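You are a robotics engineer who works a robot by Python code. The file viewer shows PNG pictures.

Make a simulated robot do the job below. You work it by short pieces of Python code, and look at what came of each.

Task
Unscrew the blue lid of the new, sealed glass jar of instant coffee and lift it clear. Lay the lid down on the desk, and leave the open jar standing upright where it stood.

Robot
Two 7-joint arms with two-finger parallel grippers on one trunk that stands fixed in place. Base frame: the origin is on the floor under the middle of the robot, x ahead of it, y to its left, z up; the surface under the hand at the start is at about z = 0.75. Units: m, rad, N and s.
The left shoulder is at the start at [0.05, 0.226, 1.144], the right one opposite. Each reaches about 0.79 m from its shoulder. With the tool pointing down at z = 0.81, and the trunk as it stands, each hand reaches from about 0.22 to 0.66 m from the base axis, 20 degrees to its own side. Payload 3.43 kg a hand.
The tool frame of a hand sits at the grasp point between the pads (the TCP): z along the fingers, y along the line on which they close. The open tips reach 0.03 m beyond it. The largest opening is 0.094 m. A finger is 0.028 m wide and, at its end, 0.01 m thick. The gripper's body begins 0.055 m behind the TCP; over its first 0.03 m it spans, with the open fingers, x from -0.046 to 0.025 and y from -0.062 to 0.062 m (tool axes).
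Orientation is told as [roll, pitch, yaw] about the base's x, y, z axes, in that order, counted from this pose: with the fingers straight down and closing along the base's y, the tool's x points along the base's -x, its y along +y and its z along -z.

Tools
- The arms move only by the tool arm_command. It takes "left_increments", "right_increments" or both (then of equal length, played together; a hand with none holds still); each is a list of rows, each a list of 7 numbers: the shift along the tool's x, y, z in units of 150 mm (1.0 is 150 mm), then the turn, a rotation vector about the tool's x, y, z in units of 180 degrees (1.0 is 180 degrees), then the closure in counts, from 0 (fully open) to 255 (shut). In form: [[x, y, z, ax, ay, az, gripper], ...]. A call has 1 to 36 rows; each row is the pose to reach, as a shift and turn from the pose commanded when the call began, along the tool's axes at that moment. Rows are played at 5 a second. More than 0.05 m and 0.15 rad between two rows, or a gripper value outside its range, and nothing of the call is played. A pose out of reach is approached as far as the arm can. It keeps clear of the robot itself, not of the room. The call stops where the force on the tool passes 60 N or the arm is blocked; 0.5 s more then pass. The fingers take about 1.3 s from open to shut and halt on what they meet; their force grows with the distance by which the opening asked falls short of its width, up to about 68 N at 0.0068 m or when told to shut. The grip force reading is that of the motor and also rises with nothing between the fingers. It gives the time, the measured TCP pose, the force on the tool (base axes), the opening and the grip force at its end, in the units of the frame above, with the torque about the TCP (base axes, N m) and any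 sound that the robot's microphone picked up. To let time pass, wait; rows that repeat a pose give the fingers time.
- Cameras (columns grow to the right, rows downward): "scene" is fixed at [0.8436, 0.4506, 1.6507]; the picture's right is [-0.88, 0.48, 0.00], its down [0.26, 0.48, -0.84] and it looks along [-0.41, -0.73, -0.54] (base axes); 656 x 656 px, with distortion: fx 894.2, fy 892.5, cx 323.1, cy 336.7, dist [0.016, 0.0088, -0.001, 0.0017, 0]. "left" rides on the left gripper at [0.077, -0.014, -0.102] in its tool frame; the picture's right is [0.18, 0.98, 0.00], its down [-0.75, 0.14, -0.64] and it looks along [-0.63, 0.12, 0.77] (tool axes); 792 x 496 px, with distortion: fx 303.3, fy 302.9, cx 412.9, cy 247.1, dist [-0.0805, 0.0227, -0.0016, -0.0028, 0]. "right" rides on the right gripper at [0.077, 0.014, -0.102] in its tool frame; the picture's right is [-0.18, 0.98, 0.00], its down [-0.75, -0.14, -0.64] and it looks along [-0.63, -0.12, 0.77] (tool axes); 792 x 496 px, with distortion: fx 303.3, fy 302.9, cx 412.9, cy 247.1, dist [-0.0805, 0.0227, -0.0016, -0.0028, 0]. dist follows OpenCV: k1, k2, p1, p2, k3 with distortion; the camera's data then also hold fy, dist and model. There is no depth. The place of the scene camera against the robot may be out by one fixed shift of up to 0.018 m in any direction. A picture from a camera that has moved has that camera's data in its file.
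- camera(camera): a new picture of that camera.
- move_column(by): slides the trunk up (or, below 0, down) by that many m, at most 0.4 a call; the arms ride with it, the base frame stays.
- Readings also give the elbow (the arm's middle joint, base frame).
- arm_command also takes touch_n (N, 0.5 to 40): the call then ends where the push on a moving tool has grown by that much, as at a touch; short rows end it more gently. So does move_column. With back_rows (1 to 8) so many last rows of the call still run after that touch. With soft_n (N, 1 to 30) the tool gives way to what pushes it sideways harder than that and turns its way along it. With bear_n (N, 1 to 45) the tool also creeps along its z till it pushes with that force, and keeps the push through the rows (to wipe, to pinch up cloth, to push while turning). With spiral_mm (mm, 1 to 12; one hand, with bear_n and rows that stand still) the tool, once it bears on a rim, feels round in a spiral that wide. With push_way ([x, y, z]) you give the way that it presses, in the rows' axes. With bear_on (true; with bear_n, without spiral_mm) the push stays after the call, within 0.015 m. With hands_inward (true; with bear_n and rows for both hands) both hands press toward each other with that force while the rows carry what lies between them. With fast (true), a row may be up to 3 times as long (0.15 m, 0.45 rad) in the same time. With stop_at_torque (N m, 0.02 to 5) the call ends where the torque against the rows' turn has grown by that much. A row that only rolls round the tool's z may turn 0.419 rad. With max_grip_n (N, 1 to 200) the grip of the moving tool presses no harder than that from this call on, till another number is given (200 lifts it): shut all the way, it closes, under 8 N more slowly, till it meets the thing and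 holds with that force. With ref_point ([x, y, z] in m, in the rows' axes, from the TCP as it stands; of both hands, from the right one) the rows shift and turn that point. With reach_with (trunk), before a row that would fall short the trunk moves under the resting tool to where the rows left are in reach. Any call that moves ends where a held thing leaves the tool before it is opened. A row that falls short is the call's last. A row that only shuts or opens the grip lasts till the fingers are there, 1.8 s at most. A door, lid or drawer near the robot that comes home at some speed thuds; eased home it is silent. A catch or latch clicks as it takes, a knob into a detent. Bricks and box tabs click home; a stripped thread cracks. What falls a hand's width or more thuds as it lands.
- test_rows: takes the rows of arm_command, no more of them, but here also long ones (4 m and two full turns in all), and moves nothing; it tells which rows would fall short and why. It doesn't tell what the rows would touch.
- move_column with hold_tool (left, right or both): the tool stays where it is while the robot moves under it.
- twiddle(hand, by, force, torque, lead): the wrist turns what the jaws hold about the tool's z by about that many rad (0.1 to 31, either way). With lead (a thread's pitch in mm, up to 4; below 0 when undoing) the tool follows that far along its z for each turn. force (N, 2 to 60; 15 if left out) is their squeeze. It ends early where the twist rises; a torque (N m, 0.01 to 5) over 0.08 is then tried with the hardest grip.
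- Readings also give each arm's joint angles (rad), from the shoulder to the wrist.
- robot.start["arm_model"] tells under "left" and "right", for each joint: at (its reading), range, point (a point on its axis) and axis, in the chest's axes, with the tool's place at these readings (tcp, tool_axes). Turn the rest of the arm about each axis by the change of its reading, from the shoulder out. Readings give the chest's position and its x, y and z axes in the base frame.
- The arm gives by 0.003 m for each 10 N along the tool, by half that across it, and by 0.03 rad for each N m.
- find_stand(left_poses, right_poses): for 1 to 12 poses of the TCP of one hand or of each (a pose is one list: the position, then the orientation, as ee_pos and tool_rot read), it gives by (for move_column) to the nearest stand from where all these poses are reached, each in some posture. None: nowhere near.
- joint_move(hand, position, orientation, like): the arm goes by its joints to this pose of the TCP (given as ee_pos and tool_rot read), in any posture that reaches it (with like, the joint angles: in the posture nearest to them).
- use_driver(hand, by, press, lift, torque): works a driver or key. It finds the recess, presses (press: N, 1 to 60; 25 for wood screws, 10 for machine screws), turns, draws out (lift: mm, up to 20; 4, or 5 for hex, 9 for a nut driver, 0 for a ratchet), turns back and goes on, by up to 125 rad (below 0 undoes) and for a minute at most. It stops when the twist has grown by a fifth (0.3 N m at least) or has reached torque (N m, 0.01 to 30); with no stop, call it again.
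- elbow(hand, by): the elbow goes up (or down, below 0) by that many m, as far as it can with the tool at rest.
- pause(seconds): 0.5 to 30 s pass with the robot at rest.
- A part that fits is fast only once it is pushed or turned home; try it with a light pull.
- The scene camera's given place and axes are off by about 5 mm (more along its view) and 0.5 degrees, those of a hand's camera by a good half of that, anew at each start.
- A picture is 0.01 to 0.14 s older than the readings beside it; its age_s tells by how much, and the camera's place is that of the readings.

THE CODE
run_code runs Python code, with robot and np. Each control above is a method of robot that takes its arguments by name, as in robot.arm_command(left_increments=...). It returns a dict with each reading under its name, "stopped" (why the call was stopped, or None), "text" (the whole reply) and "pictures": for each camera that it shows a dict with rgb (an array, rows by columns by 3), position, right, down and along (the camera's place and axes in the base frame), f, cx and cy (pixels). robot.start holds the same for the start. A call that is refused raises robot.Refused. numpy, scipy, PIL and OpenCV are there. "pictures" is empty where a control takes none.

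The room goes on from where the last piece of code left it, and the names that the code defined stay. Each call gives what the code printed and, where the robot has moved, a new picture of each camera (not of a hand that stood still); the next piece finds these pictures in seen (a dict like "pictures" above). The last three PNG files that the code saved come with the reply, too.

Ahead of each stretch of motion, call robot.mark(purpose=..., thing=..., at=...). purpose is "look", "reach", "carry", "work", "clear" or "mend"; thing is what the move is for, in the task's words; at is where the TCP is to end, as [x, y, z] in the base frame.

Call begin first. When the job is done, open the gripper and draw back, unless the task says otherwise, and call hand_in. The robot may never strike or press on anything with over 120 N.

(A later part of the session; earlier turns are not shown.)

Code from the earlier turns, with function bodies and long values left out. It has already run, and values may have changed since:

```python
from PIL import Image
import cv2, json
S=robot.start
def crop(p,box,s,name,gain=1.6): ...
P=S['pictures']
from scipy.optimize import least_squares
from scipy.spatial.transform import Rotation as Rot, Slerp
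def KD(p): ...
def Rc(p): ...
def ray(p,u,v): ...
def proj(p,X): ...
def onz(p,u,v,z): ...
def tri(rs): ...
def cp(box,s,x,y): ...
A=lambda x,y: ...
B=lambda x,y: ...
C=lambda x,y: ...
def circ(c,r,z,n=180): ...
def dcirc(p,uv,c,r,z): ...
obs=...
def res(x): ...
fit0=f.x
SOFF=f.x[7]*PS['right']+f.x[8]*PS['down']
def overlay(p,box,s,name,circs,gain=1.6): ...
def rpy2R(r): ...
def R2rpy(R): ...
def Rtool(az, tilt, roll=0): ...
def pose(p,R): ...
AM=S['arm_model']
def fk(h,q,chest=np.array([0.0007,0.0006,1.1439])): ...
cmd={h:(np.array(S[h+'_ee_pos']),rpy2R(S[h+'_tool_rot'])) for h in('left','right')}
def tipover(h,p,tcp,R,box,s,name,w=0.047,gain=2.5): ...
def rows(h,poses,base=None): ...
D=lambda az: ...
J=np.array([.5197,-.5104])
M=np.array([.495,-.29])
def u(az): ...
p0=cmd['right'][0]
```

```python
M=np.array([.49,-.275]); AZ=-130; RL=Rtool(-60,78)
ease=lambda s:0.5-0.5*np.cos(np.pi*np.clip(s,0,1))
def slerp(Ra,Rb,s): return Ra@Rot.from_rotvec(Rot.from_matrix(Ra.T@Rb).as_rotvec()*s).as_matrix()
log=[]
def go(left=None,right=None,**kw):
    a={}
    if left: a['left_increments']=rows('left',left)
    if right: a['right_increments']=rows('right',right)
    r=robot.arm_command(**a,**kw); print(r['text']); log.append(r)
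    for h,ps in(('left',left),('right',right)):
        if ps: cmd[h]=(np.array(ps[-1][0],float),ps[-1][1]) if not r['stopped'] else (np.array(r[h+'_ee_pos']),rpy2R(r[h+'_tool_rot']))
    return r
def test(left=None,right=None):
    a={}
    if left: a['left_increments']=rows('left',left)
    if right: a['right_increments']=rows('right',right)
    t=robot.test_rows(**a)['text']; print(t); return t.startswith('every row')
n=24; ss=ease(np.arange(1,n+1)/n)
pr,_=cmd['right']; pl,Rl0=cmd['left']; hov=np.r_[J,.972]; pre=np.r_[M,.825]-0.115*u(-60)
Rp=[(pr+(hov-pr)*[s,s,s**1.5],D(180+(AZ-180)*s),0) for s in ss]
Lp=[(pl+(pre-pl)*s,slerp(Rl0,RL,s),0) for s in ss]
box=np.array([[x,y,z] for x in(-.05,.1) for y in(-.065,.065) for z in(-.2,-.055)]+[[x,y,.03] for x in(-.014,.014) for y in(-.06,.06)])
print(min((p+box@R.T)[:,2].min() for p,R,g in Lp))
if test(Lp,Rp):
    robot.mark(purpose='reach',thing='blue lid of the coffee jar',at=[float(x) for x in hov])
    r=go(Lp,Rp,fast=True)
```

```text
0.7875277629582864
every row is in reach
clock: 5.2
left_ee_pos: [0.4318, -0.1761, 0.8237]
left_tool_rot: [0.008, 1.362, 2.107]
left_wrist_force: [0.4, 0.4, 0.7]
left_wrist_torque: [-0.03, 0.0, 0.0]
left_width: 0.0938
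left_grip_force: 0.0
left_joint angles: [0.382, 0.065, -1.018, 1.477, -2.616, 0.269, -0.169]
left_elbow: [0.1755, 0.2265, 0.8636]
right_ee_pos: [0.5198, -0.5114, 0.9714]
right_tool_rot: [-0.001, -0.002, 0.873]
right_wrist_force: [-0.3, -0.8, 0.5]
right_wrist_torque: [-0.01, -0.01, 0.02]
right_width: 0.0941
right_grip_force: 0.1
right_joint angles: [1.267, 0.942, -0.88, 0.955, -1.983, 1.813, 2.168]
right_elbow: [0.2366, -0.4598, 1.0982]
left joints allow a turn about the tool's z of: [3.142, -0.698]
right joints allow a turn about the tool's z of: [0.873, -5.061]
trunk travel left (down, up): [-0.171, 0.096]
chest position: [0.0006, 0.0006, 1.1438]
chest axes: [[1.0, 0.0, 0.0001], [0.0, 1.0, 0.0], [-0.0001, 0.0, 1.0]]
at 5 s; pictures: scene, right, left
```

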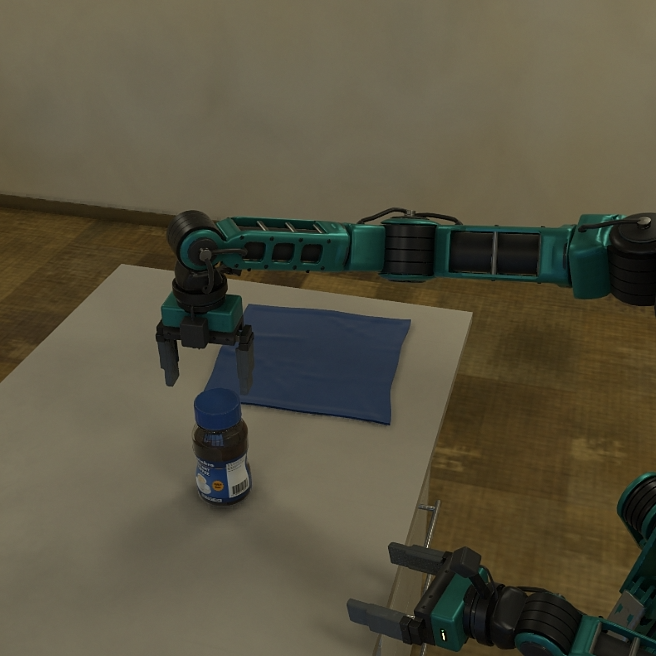

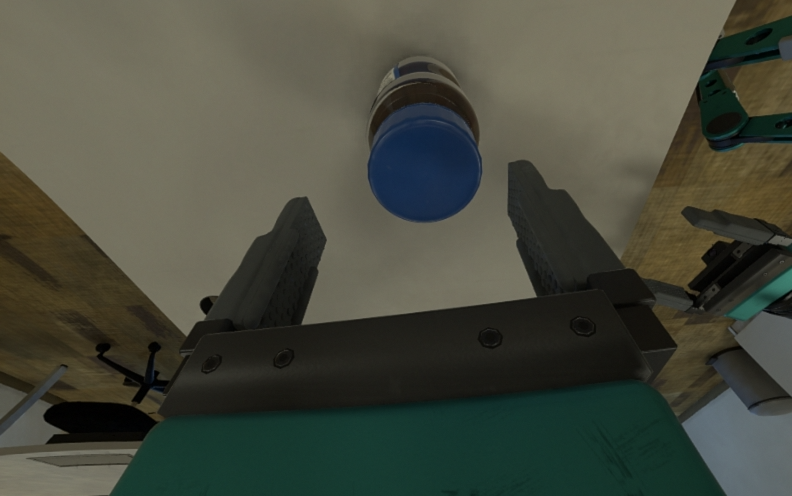

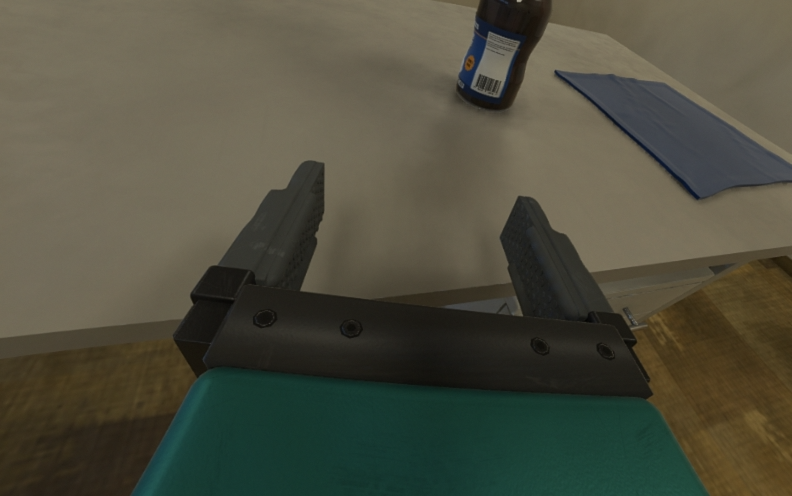

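```python
P1=dict(seen); r1=r
c=fit0[:2]; cs=[(c,fit0[2],fit0[3]),(c,fit0[2],fit0[4]),(c,fit0[5],fit0[6])]
overlay(P1['right'],(345,45,505,235),6,'a.png',cs,2.0)
cs2=[(c,.04,.752),(c,.04,.785),(c,.036,.81),(c,.04,.84)]
overlay(P1['left'],(440,0,570,120),7,'b.png',cs2,2.0)
ps=dict(P1['scene']); ps['position']=ps['position']+SOFF
tipover('right',ps,np.array(r['right_ee_pos']),rpy2R(r['right_tool_rot']),(140,290,290,450),6,'c.png',gain=1.8)
print(P1['right']['position'],P1['left']['position'])
```

```text
[ 0.4583 -0.5586  1.0718] [ 0.4029 -0.0948  0.92  ]
at 5 s; pictures: a.png, b.png, c.png
```

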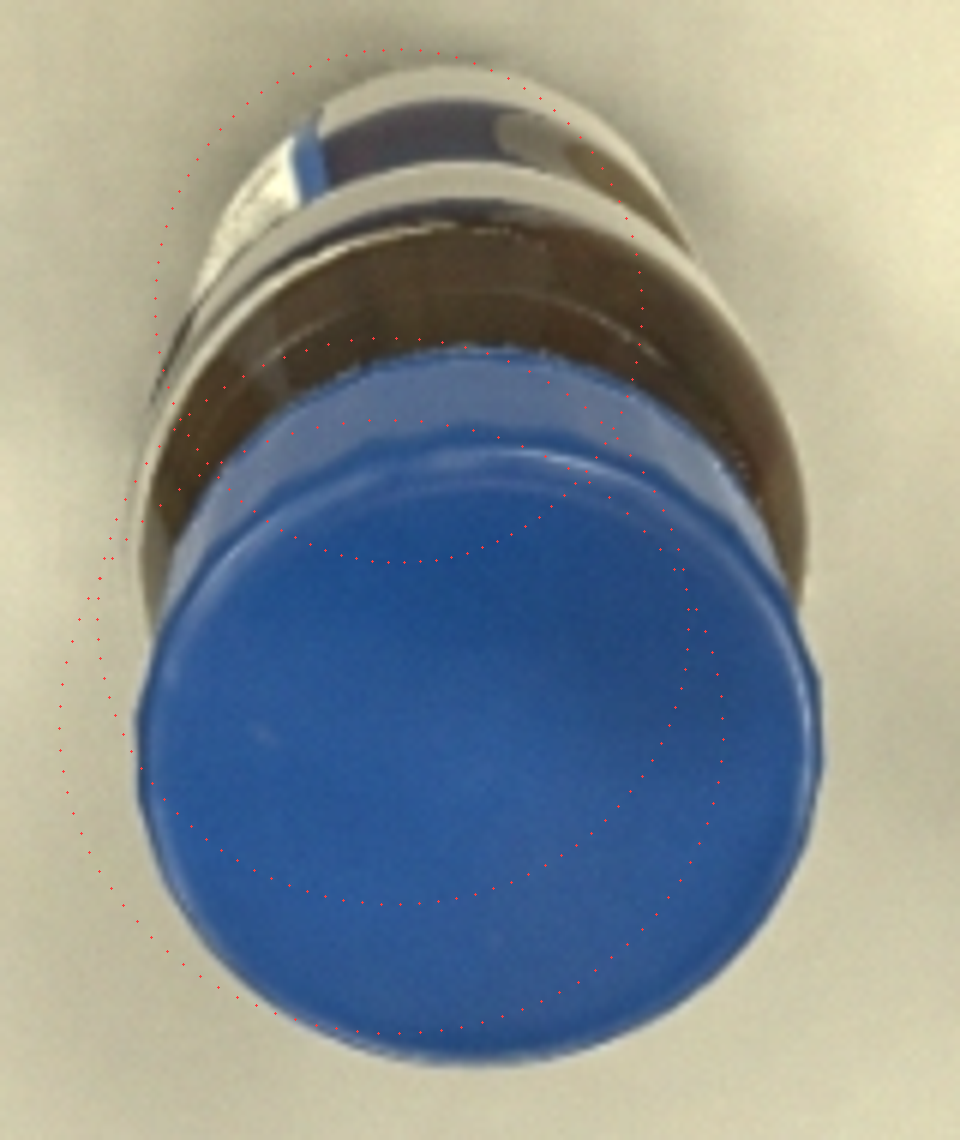

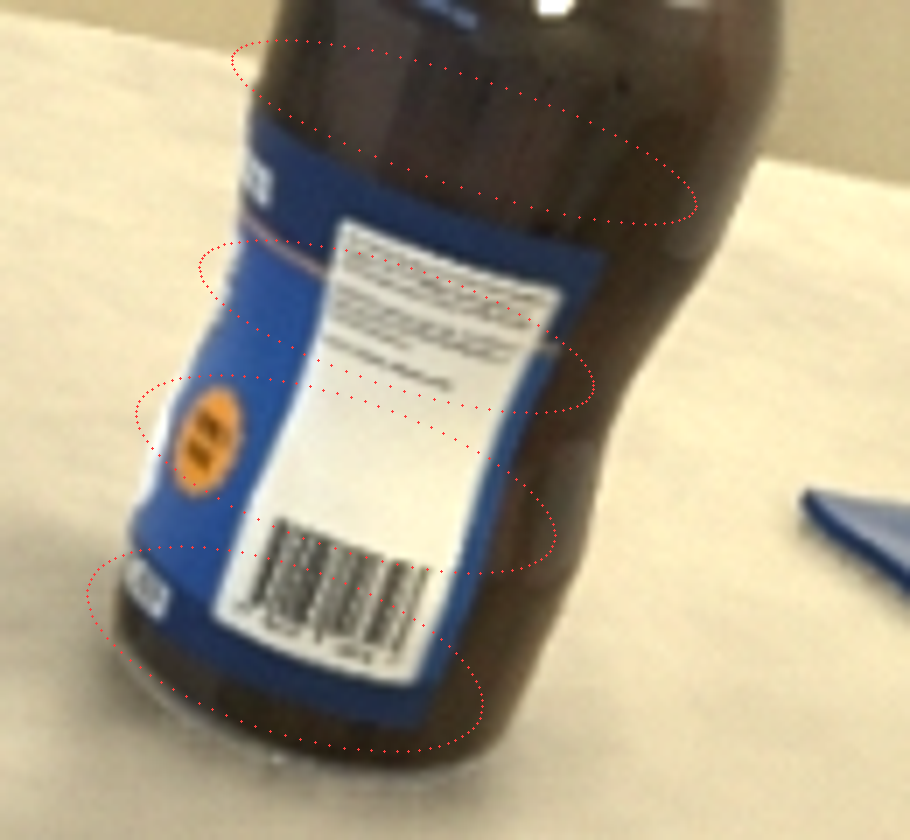

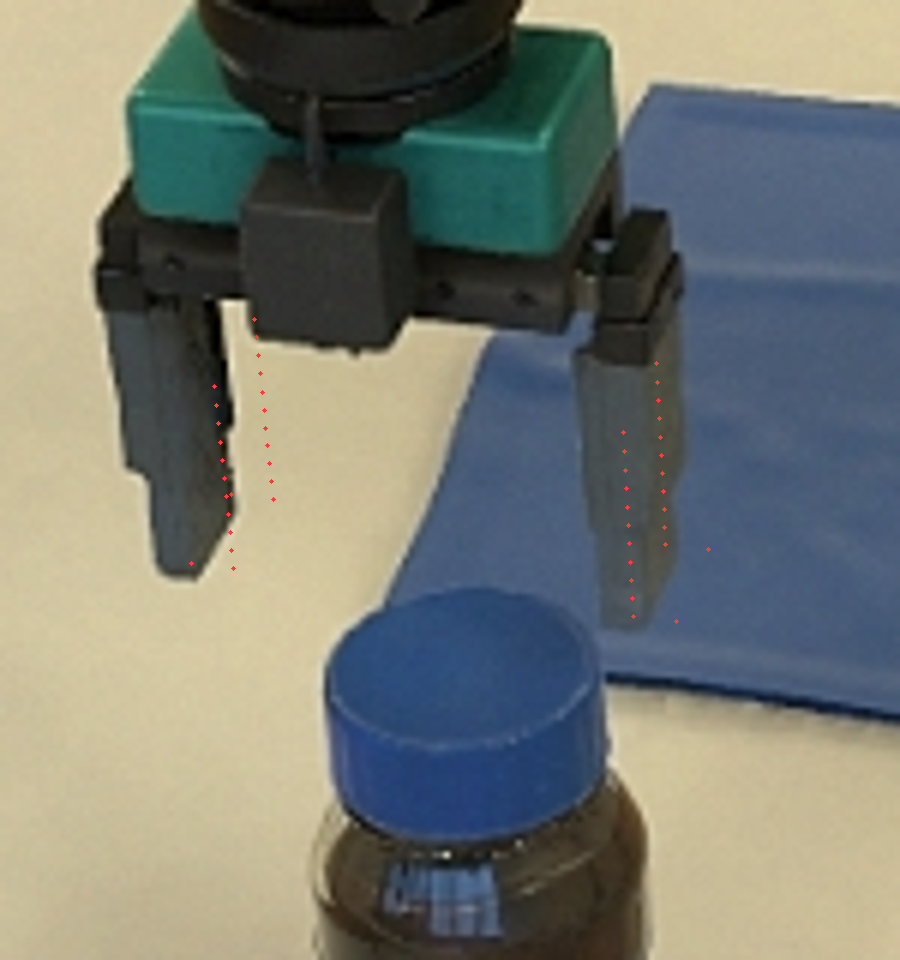

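```python
def tool(r,h): return np.array(r[h+'_ee_pos']),rpy2R(r[h+'_tool_rot'])
def corr(p,e):
    q=dict(p); R=Rc(p); q['position']=np.array(p['position'])+R.T@e[:3]
    R2=Rot.from_rotvec(e[3:]).as_matrix()@R; q['right'],q['down'],q['along']=R2; return q
B1=lambda x,y:cp((345,45),6,x,y); C1=lambda x,y:cp((440,0),7,x,y); A1=lambda x,y:cp((140,290),6,x,y)
TR=lambda x,y:cp((230,140),4,x,y); TL=lambda x,y:cp((220,140),4,x,y)
cobs=[(k,cam,P[cam],uv,0.7) for k in obs for cam,uv in obs[k].items()]
cobs+=[('top','right',P1['right'],[B1(*x) for x in [(137,740),(160,860),(240,980),(360,1050),(480,1066),(600,1045),(720,975),(800,860),(823,740),(790,620),(700,510),(600,455),(480,437),(360,455),(250,520),(170,620)]],0.6),
 ('bot','right',P1['right'],[B1(*x) for x in [(185,535),(250,440),(350,372),(470,347),(580,362),(690,430),(760,520)]],0.6),
 ('base','left',P1['left'],[C1(*x) for x in [(125,675),(190,735),(280,768),(370,783),(450,772)]],1.0)]
tobs=[('right',P['right'],tool(S,'right'),[((1,-1),TR(306,226)),((-1,-1),TR(387,402)),((1,1),TR(1114,91)),((-1,1),TR(1112,298))]),
 ('left',P['left'],tool(S,'left'),[((1,-1),TL(417,93)),((-1,-1),TL(417,285)),((1,1),TL(1196,223)),((-1,1),TL(1119,392))]),
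 ('scene',P1['scene'],tool(r1,'right'),[((-1,-1),A1(197,579)),((1,-1),A1(236,515)),((-1,1),A1(603,626))])]
pobs=[[('scene',P['scene'],A(405,776)),('left',P['left'],C(756,443)),('left',P1['left'],C1(208,440))],
 [('scene',P['scene'],A(486,858)),('left',P['left'],C(835,368)),('left',P1['left'],C1(213,614))],
 [('scene',P['scene'],A(462,624)),('left',P['left'],C(636,446)),('left',P1['left'],C1(343,220))],
 [('right',P['right'],B(557,166)),('left',P['left'],C(738,209)),('left',P1['left'],C1(414,684))],
 [('right',P['right'],B(519,338)),('left',P['left'],C(519,273)),('left',P1['left'],C1(562,291))]]
def unpack(x): return {'scene':x[7:13],'right':x[13:19],'left':x[19:25]}
def res2(x):
    E=unpack(x); out=[]
    G={'top':(x[2],x[3]),'bot':(x[2]+0.0003,x[4]),'base':(x[5],x[6])}
    for k,cam,p,uv,sg in cobs: out+=list(dcirc(corr(p,E[cam]),uv,x[:2],*G[k])/sg)
    for cam,p,(t,R),l in tobs:
        for (sx,sy),uv in l: out+=list((proj(corr(p,E[cam]),t+R@[sx*x[25],sy*x[26],x[27]])[0]-uv)/0.8)
    for l in pobs:
        X,_=tri([ray(corr(p,E[cam]),*uv) for cam,p,uv in l])
        for cam,p,uv in l: out+=list((proj(corr(p,E[cam]),X)[0]-uv)/0.5)
    out+=list(E['scene']/([.013]*3+[.009]*3))+list(E['right']/([.0025]*3+[.005]*3))+list(E['left']/([.0025]*3+[.005]*3))+list((x[25:28]-[.014,.047,.03])/[.001,.001,.0015])
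    return np.array(out)
x0=np.r_[fit0[:7],-.02,-.01,0,0,0,0,np.zeros(12),.014,.047,.03]
f=least_squares(res2,x0,x_scale=0.01,jac=lambda x:np.array([(res2(x+e*2e-4)-res2(x-e*2e-4))/4e-4 for e in np.eye(len(x))]).T)
print(f.x.round(4),np.std(f.fun)); print(np.sqrt(np.diag(np.linalg.inv(f.jac.T@f.jac)))[:7].round(4))
fit1=f.x; E=unpack(f.x); cc=lambda cam,pics=None:corr((pics or seen)[cam],E[cam])
c=fit1[:2]; cs=[(c,fit1[2],fit1[3]),(c,fit1[2],fit1[4]),(c,fit1[5],fit1[6])]
overlay(cc('right',P1),(345,45,505,235),5,'a.png',cs,2.0)
cs2=[(c,.04,.755),(c,.04,.78),(c,.0355,.807),(c,.04,.835),(c,.04,.855)]
overlay(cc('left',P1),(440,0,570,120),7,'b.png',cs2,2.0)
overlay(cc('scene',P),(160,375,290,525),7,'c.png',cs+cs2)
```

```text
[ 5.129e-01 -5.037e-01  3.140e-02  9.154e-01  8.891e-01  3.730e-02
  7.501e-01 -2.140e-02 -7.800e-03 -9.300e-03 -5.000e-03  2.400e-03
 -8.000e-04  5.000e-04 -1.700e-03  3.000e-03 -2.700e-03 -6.100e-03
  2.400e-03 -4.000e-03 -2.000e-04 -1.100e-03 -2.300e-03 -3.900e-03
 -5.900e-03  1.370e-02  4.760e-02  2.960e-02] 0.6472104467191733
[0.0003 0.0003 0.0001 0.0008 0.0008 0.0009 0.0012]
at 5 s; pictures: a.png, b.png, c.png
```

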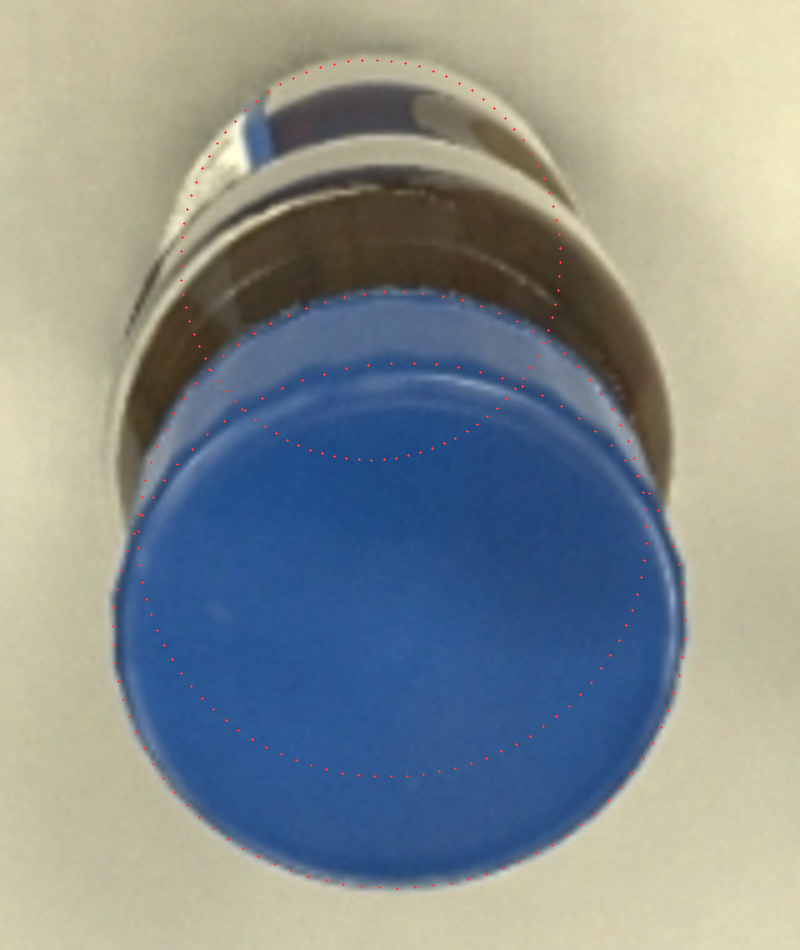

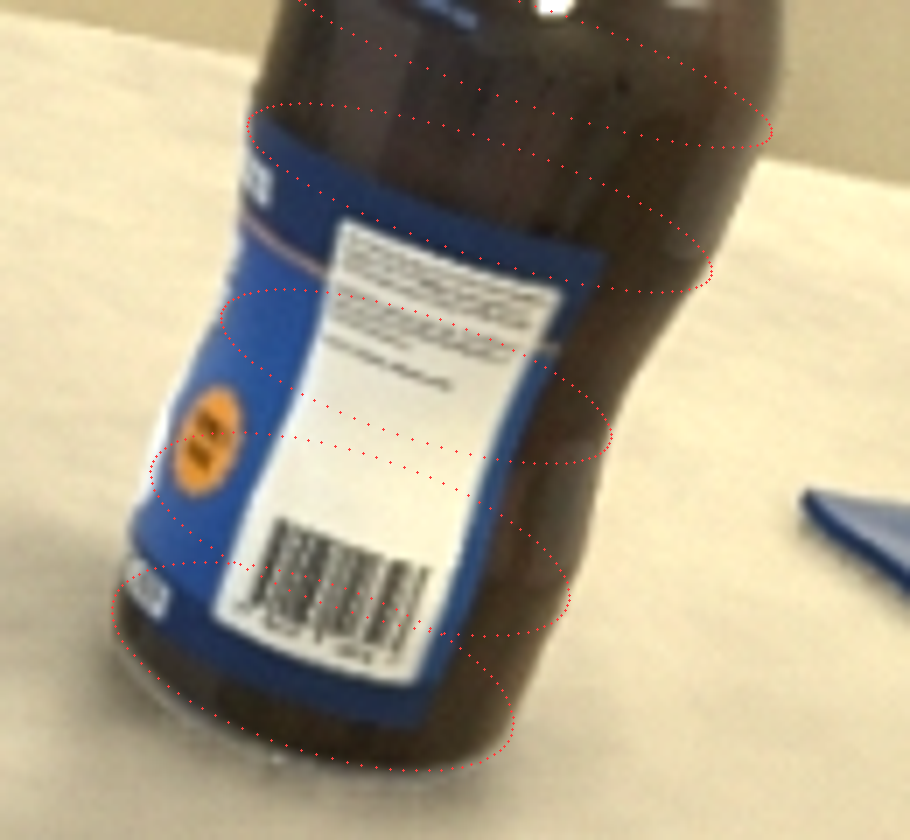

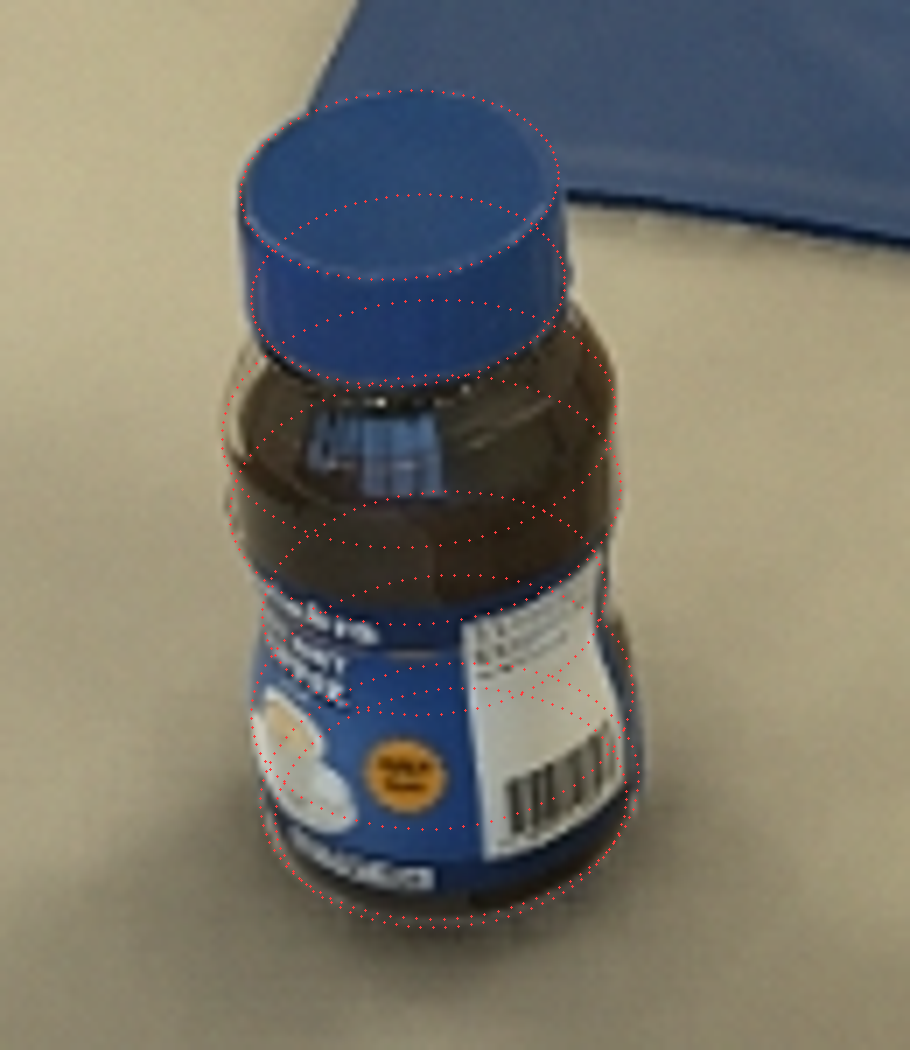

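```python
J=fit1[:2].copy(); ZG=0.924
cmd['right']=(np.array(r1['right_ee_pos']),cmd['right'][1])
cnt=lambda w:float(np.clip(255*(1-w/0.094),0,255))
p0=cmd['right'][0]; tg=np.r_[J,ZG]
ss=ease(np.arange(1,7)/6)
Rp=[(p0+(tg-p0)*[min(1,s*1.6),min(1,s*1.6),s],D(AZ),cnt(0.094-0.018*s)) for s in ss]+[(tg,D(AZ),255)]
robot.mark(purpose='reach',thing='blue lid of the coffee jar',at=[float(x) for x in tg])
r=go(right=Rp,max_grip_n=60)
```

```text
clock: 7.5
left_ee_pos: [0.4319, -0.1761, 0.8238]
left_tool_rot: [0.008, 1.362, 2.107]
left_wrist_force: [0.1, 0.1, -0.6]
left_wrist_torque: [-0.01, 0.0, 0.01]
left_width: 0.0938
left_grip_force: 0.1
left_joint angles: [0.382, 0.065, -1.018, 1.477, -2.618, 0.269, -0.169]
left_elbow: [0.1755, 0.2265, 0.8636]
right_ee_pos: [0.5122, -0.5028, 0.924]
right_tool_rot: [-0.006, 0.0, 0.871]
right_wrist_force: [1.7, -0.6, 0.0]
right_wrist_torque: [-0.07, -0.14, -0.01]
right_width: 0.0638
right_grip_force: 57.1
right_joint angles: [1.136, 0.976, -0.874, 1.037, -1.951, 1.717, 2.218]
right_elbow: [0.221, -0.4669, 1.0783]
right joints allow a turn about the tool's z of: [0.873, -5.236]
trunk travel left (down, up): [-0.171, 0.096]
chest position: [0.0008, 0.0005, 1.1438]
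chest axes: [[1.0, 0.0, -0.0001], [0.0, 1.0, 0.0001], [0.0001, -0.0001, 1.0]]
at 7 s; pictures: scene, right
```

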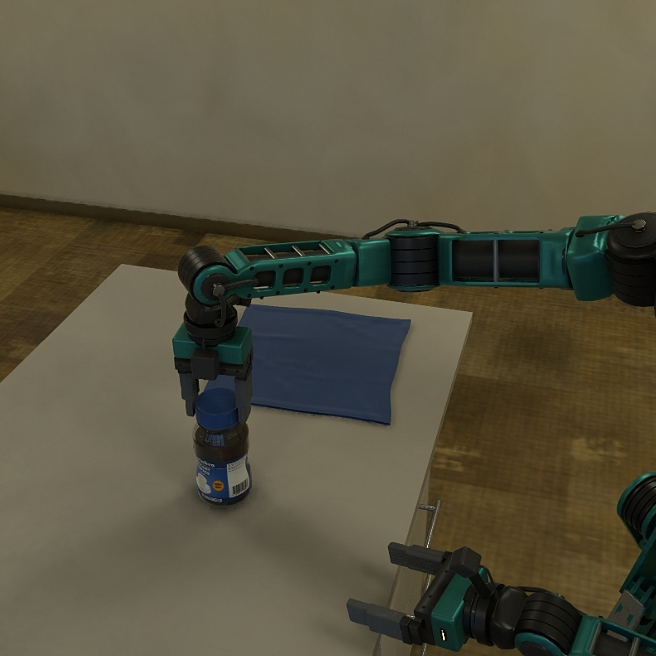

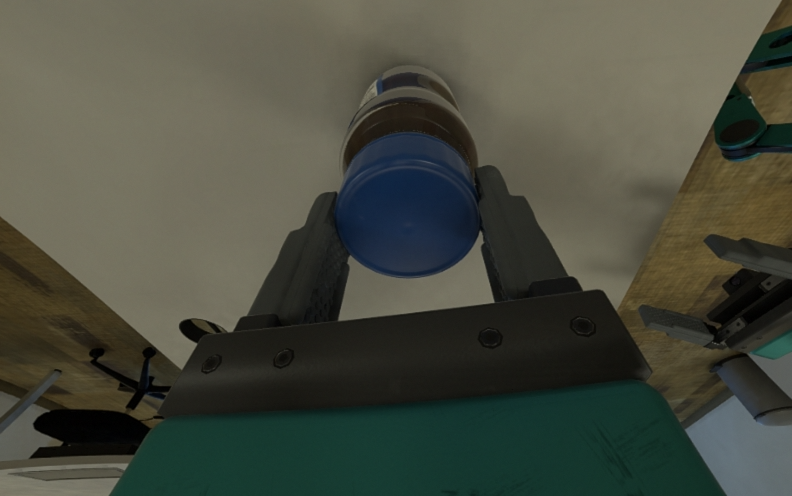

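```python
r2=r; P2=dict(seen); t2,R2=tool(r,'right')
overlay(cc('right'),(310,55,510,290),4,'a.png',[(t2[:2],.0316,.9154),(t2[:2],.0322,.889),(t2[:2],.001,.917)],2.0)
o,d=ray(cc('right'),408.5,227.5); print('lid centre in tool',R2.T@(o+d*(.917-o[2])/d[2]-t2))
def arc(pa,pb,h,n,Ra,Rb,g,lag=0.12):
    out=[]
    for i in range(1,n+1):
        t=i/n; s=ease((t-lag)/(1-2*lag)); p=np.array(pa)+(np.array(pb)-np.array(pa))*s; p[2]+=h*np.sin(np.pi*ease(t))**0.6 if i<n else 0
        out.append((p,slerp(Ra,Rb,s),g))
    return out
tg=np.r_[M,ZG]
Rp=arc(cmd['right'][0],tg,0.03,15,D(AZ),D(AZ),255)
print(np.array([p for p,_,_ in Rp]).round(3))
print(test(right=Rp))
robot.mark(purpose='carry',thing='coffee jar, to where the left hand can hold it',at=[float(x) for x in tg])
r=go(right=Rp)
```

```text
lid centre in tool [1.13396587e-03 2.70833677e-05 6.99996350e-03]
[[ 0.513 -0.504  0.928]
 [ 0.513 -0.504  0.933]
 [ 0.512 -0.497  0.938]
 [ 0.511 -0.483  0.944]
 [ 0.509 -0.462  0.948]
 [ 0.506 -0.435  0.952]
 [ 0.503 -0.405  0.954]
 [ 0.5   -0.374  0.954]
 [ 0.497 -0.343  0.952]
 [ 0.494 -0.317  0.948]
 [ 0.492 -0.295  0.944]
 [ 0.491 -0.281  0.938]
 [ 0.49  -0.275  0.933]
 [ 0.49  -0.275  0.928]
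 [ 0.49  -0.275  0.924]]
every row is in reach
True
clock: 10.7
left_ee_pos: [0.432, -0.1762, 0.8238]
left_tool_rot: [0.008, 1.36, 2.107]
left_wrist_force: [-0.3, -0.2, -0.1]
left_wrist_torque: [-0.01, 0.0, 0.02]
left_width: 0.0938
left_grip_force: 0.0
left_joint angles: [0.382, 0.065, -1.018, 1.477, -2.618, 0.269, -0.169]
left_elbow: [0.1755, 0.2265, 0.8636]
right_ee_pos: [0.4901, -0.2748, 0.925]
right_tool_rot: [-0.003, 0.001, 0.872]
right_wrist_force: [0.1, -1.0, -2.6]
right_wrist_torque: [0.04, 0.03, 0.01]
right_width: 0.0638
right_grip_force: 56.8
right_joint angles: [1.051, 0.791, -0.906, 1.611, -1.934, 1.843, 2.916]
right_elbow: [0.2498, -0.4315, 1.0403]
right joints allow a turn about the tool's z of: [0.175, -5.934]
trunk travel left (down, up): [-0.171, 0.096]
chest position: [0.0009, 0.0005, 1.1439]
chest axes: [[1.0, 0.0, -0.0003], [0.0, 1.0, 0.0001], [0.0003, -0.0001, 1.0]]
at 11 s; pictures: scene, right, a.png
```

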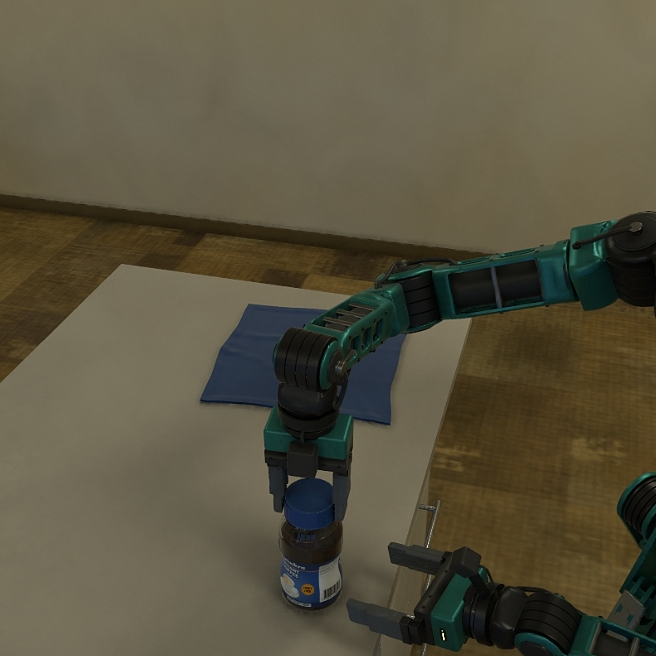

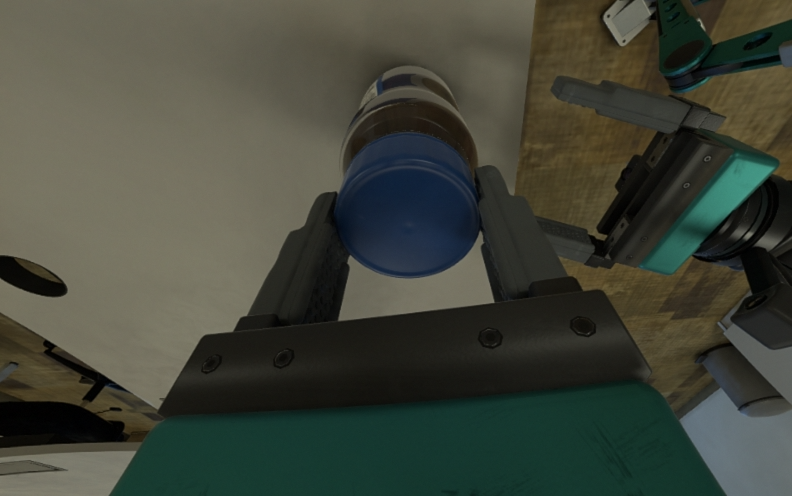

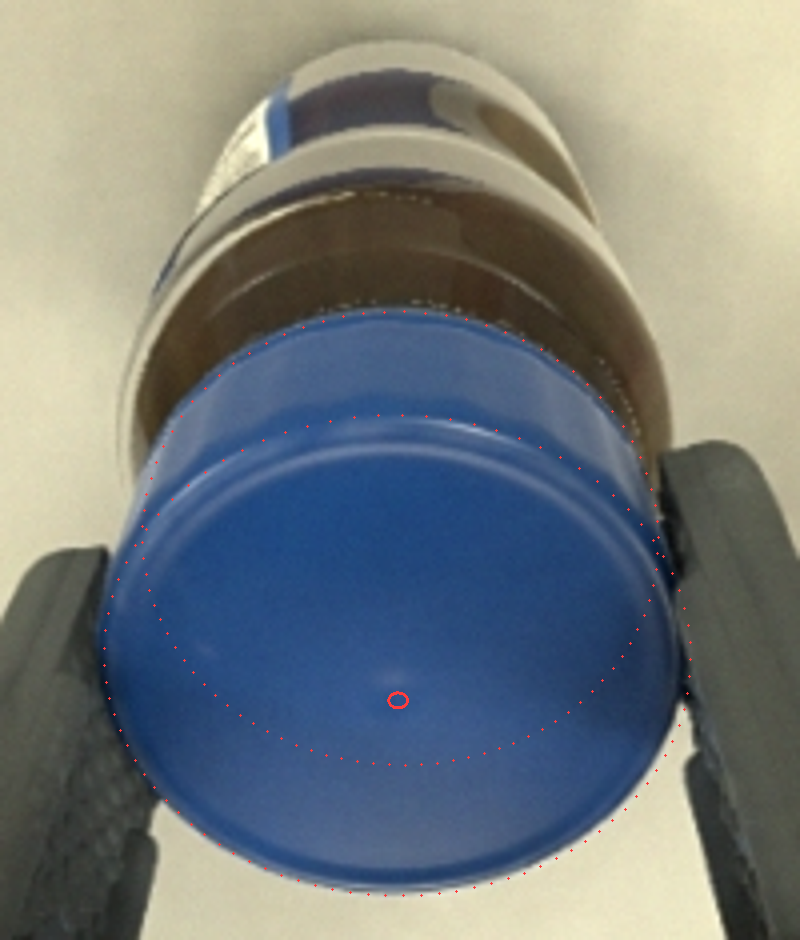

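```python
r3=r
pl3=robot.camera(camera='left')['pictures']; c=np.array(r3['right_ee_pos'][:2])
cs2=[(c,.04,.756),(c,.04,.781),(c,.0355,.813),(c,.04,.836),(c,.04,.856)]
overlay(cc('left',pl3),(290,0,560,260),4,'a.png',cs2,2.0)
# waist profile from the earlier side view
p=cc('left',P1)
for xy in [(782,40),(775,110),(752,180),(722,245),(690,297),(655,345),(625,392),(607,440),(595,500),(585,555),(560,615),(520,700),(255,80),(246,150),(240,215),(228,280),(205,340),(172,400),(148,465),(130,530)]:
    o,d=ray(p,*C1(*xy)); t=((J-o[:2])@d[:2])/(d[:2]@d[:2]); X=o+t*d; print(round(X[2],4),round(np.linalg.norm(X[:2]-J),4),end=' | ')
```

```text
0.8666 0.0357 | 0.8583 0.0389 | 0.849 0.0399 | 0.8396 0.0397 | 0.8313 0.0382 | 0.8232 0.036 | 0.8151 0.0345 | 0.8074 0.0348 | 0.798 0.037 | 0.7892 0.0392 | 0.7784 0.0394 | 0.7619 0.0388 | 0.8409 0.0408 | 0.8312 0.0392 | 0.822 0.0372 | 0.8122 0.0361 | 0.8023 0.037 | 0.7916 0.0398 | 0.78 0.0408 | 0.7683 0.0407 |
at 11 s; pictures: a.png
```

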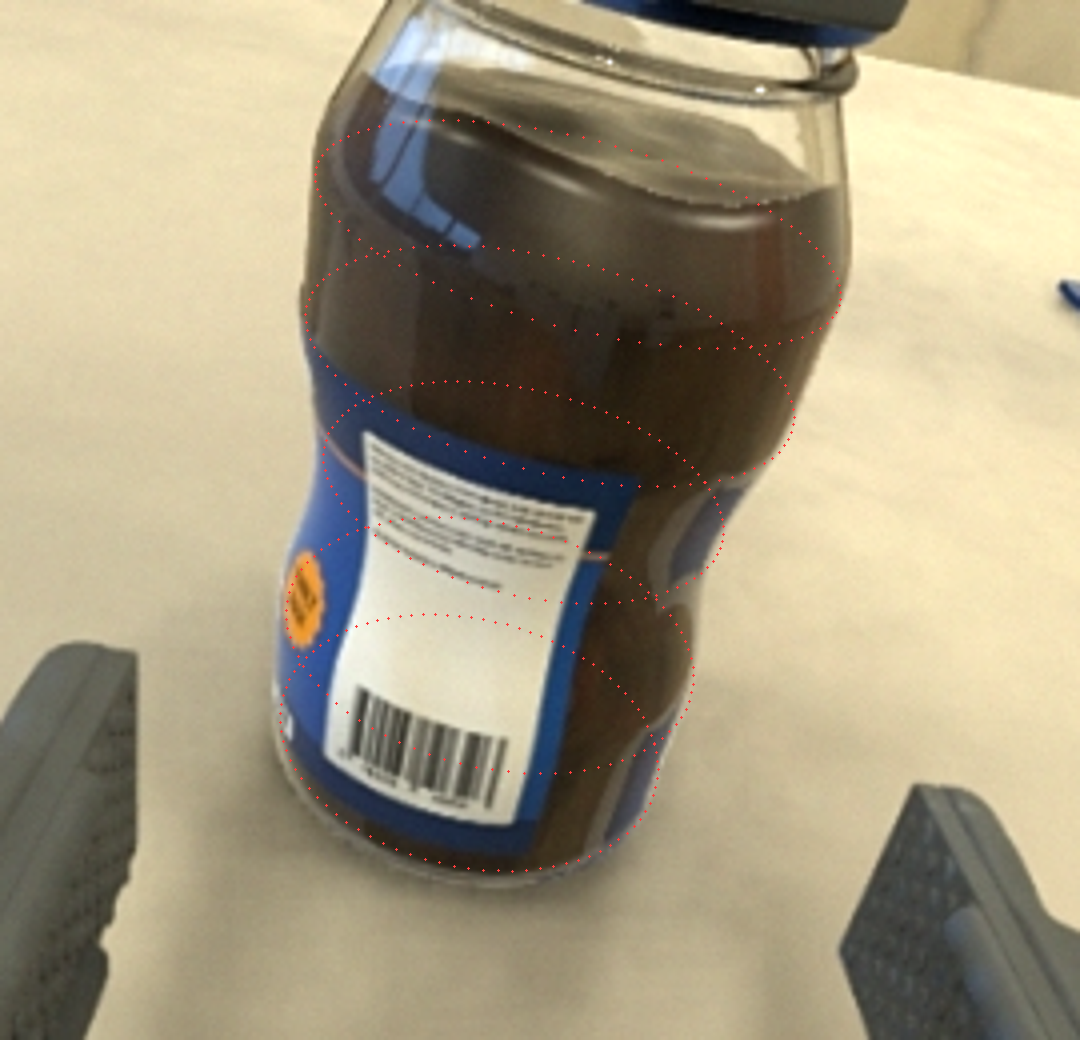

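```python
cmd['left']=(np.array(r3['left_ee_pos']),RL)
gl=np.r_[M,.813]-0.005*u(-60)
n=8; ss=ease(np.arange(1,n+1)/n); pl=cmd['left'][0]; pr=cmd['right'][0]
Lp=[(pl+(gl-pl)*s,RL,0 if s<0.9 else cnt(0.084)) for s in ss]+[(gl,RL,255)]
Rp=[(pr+[0,0,-0.0015*min(1,(i+1)/2)],D(AZ),255) for i in range(n+1)]
if test(Lp,Rp):
    robot.mark(purpose='reach',thing='glass jar of instant coffee',at=[float(x) for x in gl])
    r=go(Lp,Rp,max_grip_n=60)
```

```text
every row is in reach
clock: 13.1
left_ee_pos: [0.4876, -0.2688, 0.8131]
left_tool_rot: [-0.006, 1.367, 2.093]
left_wrist_force: [-2.4, 0.8, 0.0]
left_wrist_torque: [0.01, -0.04, -0.04]
left_width: 0.0768
left_grip_force: 59.3
left_joint angles: [0.696, -0.25, -1.225, 0.848, -2.429, 0.009, -0.131]
left_elbow: [0.2381, 0.1299, 0.9281]
right_ee_pos: [0.4899, -0.2745, 0.925]
right_tool_rot: [-0.004, 0.001, 0.872]
right_wrist_force: [2.5, -0.9, 0.3]
right_wrist_torque: [-0.05, -0.11, -0.01]
right_width: 0.0638
right_grip_force: 57.4
right_joint angles: [1.049, 0.792, -0.908, 1.614, -1.936, 1.843, 2.918]
right_elbow: [0.2498, -0.4315, 1.0403]
left joints allow a turn about the tool's z of: [3.316, -2.094]
right joints allow a turn about the tool's z of: [0.175, -5.934]
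trunk travel left (down, up): [-0.171, 0.096]
chest position: [0.0008, 0.0006, 1.1438]
chest axes: [[1.0, 0.0, -0.0001], [0.0, 1.0, 0.0], [0.0001, 0.0, 1.0]]
at 13 s; pictures: scene, left
```

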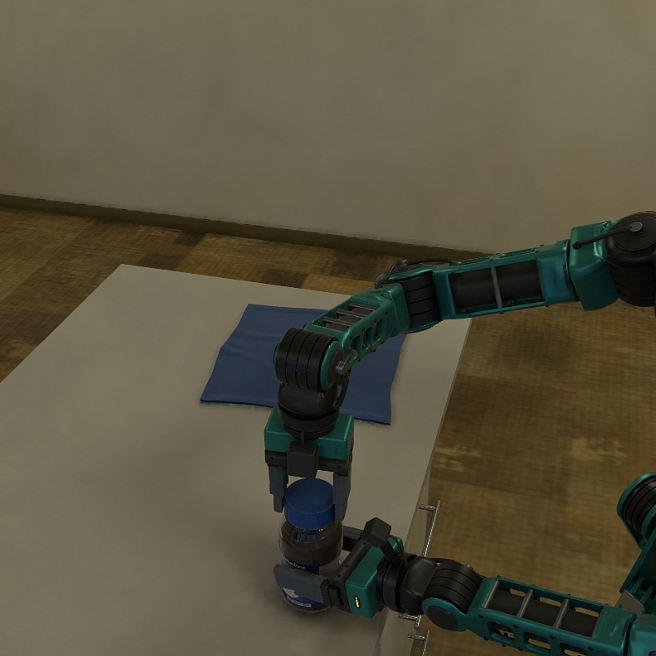

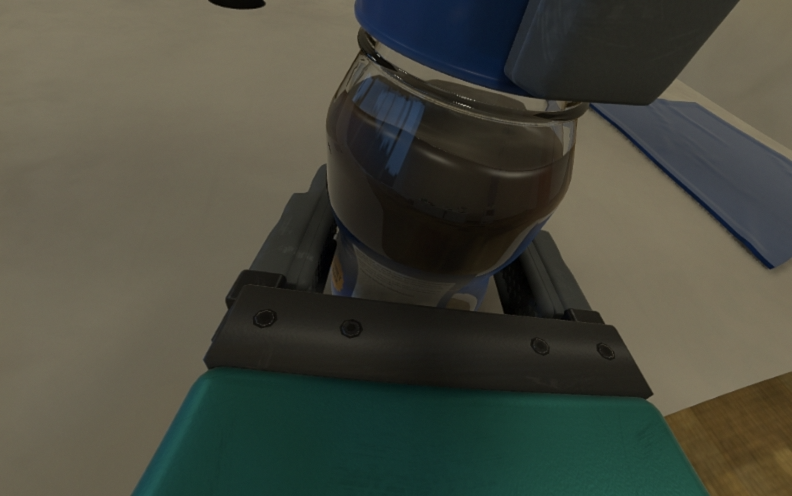

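```python
r4=r; P4=dict(seen); pr=cmd['right'][0].copy(); PR0=pr.copy()
angs=[3,8,15,23,31,39,47,55,62,68,70]
Rp=[(pr+[0,0,0.005*a/360],D(AZ+a),255) for a in angs]
robot.mark(purpose='work',thing='blue lid, unscrew',at=[float(x) for x in Rp[-1][0]])
r=go(right=Rp)
pl=robot.camera(camera='left')['pictures']; crop(pl['left'],(250,0,700,330),2,'a.png',2.0)
```

```text
clock: 15.6
left_ee_pos: [0.4881, -0.269, 0.8129]
left_tool_rot: [0.012, 1.356, 2.11]
left_wrist_force: [1.8, 0.5, 1.0]
left_wrist_torque: [0.06, 0.17, 0.08]
left_width: 0.0767
left_grip_force: 58.6
left_joint angles: [0.696, -0.253, -1.218, 0.85, -2.431, 0.026, -0.131]
left_elbow: [0.2381, 0.1299, 0.9281]
right_ee_pos: [0.4897, -0.2749, 0.9255]
right_tool_rot: [0.002, 0.005, 2.093]
right_wrist_force: [0.3, -0.3, 0.9]
right_wrist_torque: [-0.01, -0.03, -0.06]
right_width: 0.0638
right_grip_force: 56.8
right_joint angles: [1.119, 0.824, -1.014, 1.611, -1.876, 1.792, 1.717]
right_elbow: [0.2516, -0.4358, 1.0571]
right joints allow a turn about the tool's z of: [1.396, -4.712]
trunk travel left (down, up): [-0.171, 0.096]
chest position: [0.0007, 0.0006, 1.1438]
chest axes: [[1.0, 0.0, 0.0], [0.0, 1.0, 0.0], [0.0, 0.0, 1.0]]
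at 16 s; pictures: scene, right, a.png
```

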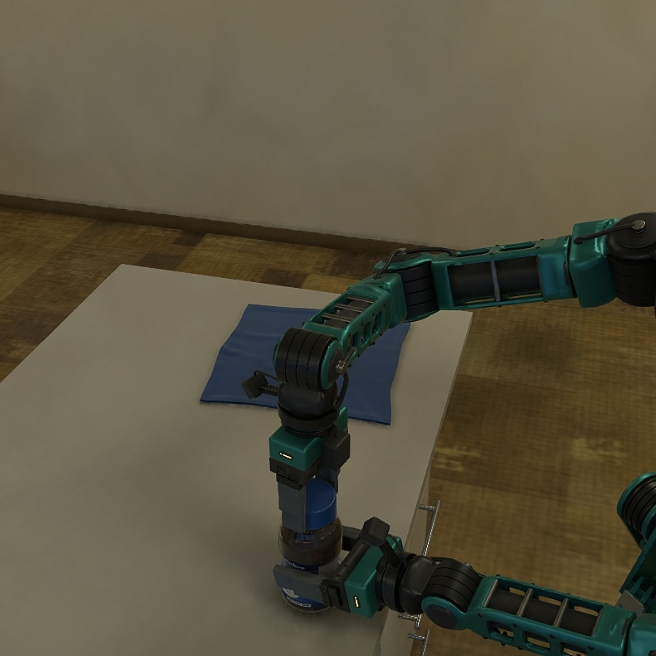

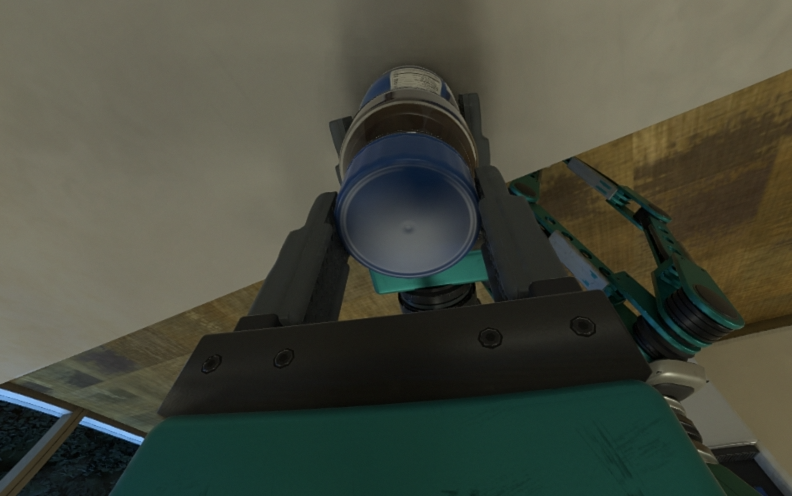

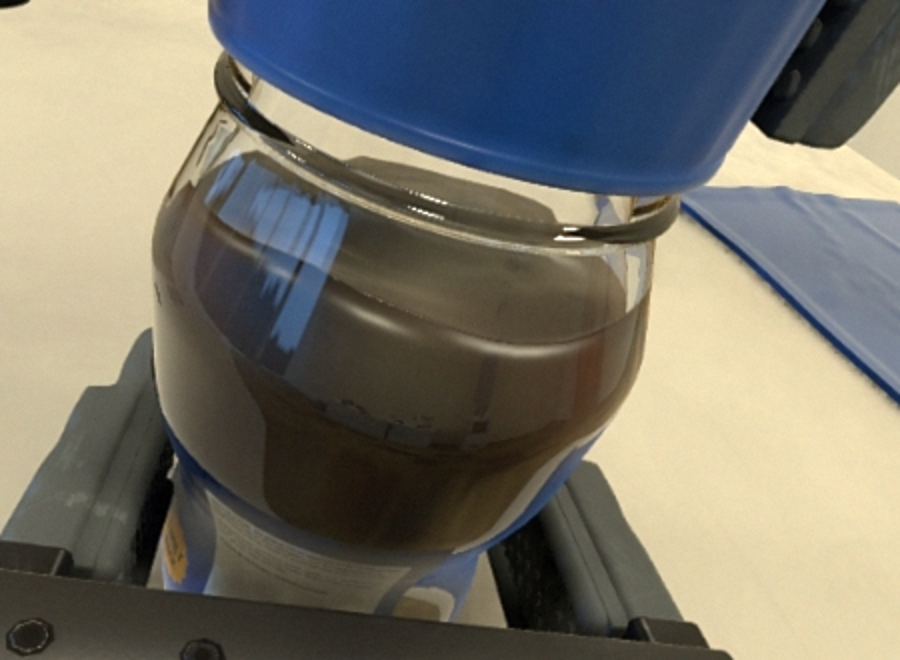

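```python
angs=[78,94]+list(np.linspace(115,310,10))+[324,330]
Rp=[(PR0+[0,0,0.005*a/360],D(AZ+a),255) for a in angs]
if test(right=Rp):
    robot.mark(purpose='work',thing='blue lid, unscrew',at=[float(x) for x in Rp[-1][0]])
    try: r=go(right=Rp)
    except robot.Refused as e:
        print('refused',e); r=go(right=Rp,fast=True)
    pl=robot.camera(camera='left')['pictures']; crop(pl['left'],(250,0,700,330),2,'a.png',2.0)
```

```text
every row is in reach
clock: 18.7
left_ee_pos: [0.4875, -0.2686, 0.8129]
left_tool_rot: [0.003, 1.357, 2.097]
left_wrist_force: [-0.6, 1.7, 0.9]
left_wrist_torque: [0.06, 0.05, -0.06]
left_width: 0.0767
left_grip_force: 58.2
left_joint angles: [0.698, -0.25, -1.223, 0.855, -2.429, 0.024, -0.131]
left_elbow: [0.2425, 0.1315, 0.9279]
right_ee_pos: [0.4904, -0.2728, 0.9288]
right_tool_rot: [0.003, -0.001, 0.353]
right_wrist_force: [0.4, -0.9, 0.7]
right_wrist_torque: [0.03, -0.03, -0.01]
right_width: 0.0638
right_grip_force: 57.1
right_joint angles: [1.293, 0.878, -1.257, 1.611, -1.742, 1.67, -2.798]
right_elbow: [0.2497, -0.4456, 1.0912]
right joints allow a turn about the tool's z of: [5.934, -0.175]
trunk travel left (down, up): [-0.171, 0.096]
chest position: [0.0007, 0.0007, 1.1438]
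chest axes: [[1.0, 0.0, 0.0], [0.0, 1.0, -0.0001], [0.0, 0.0001, 1.0]]
at 19 s; pictures: scene, right, a.png
```

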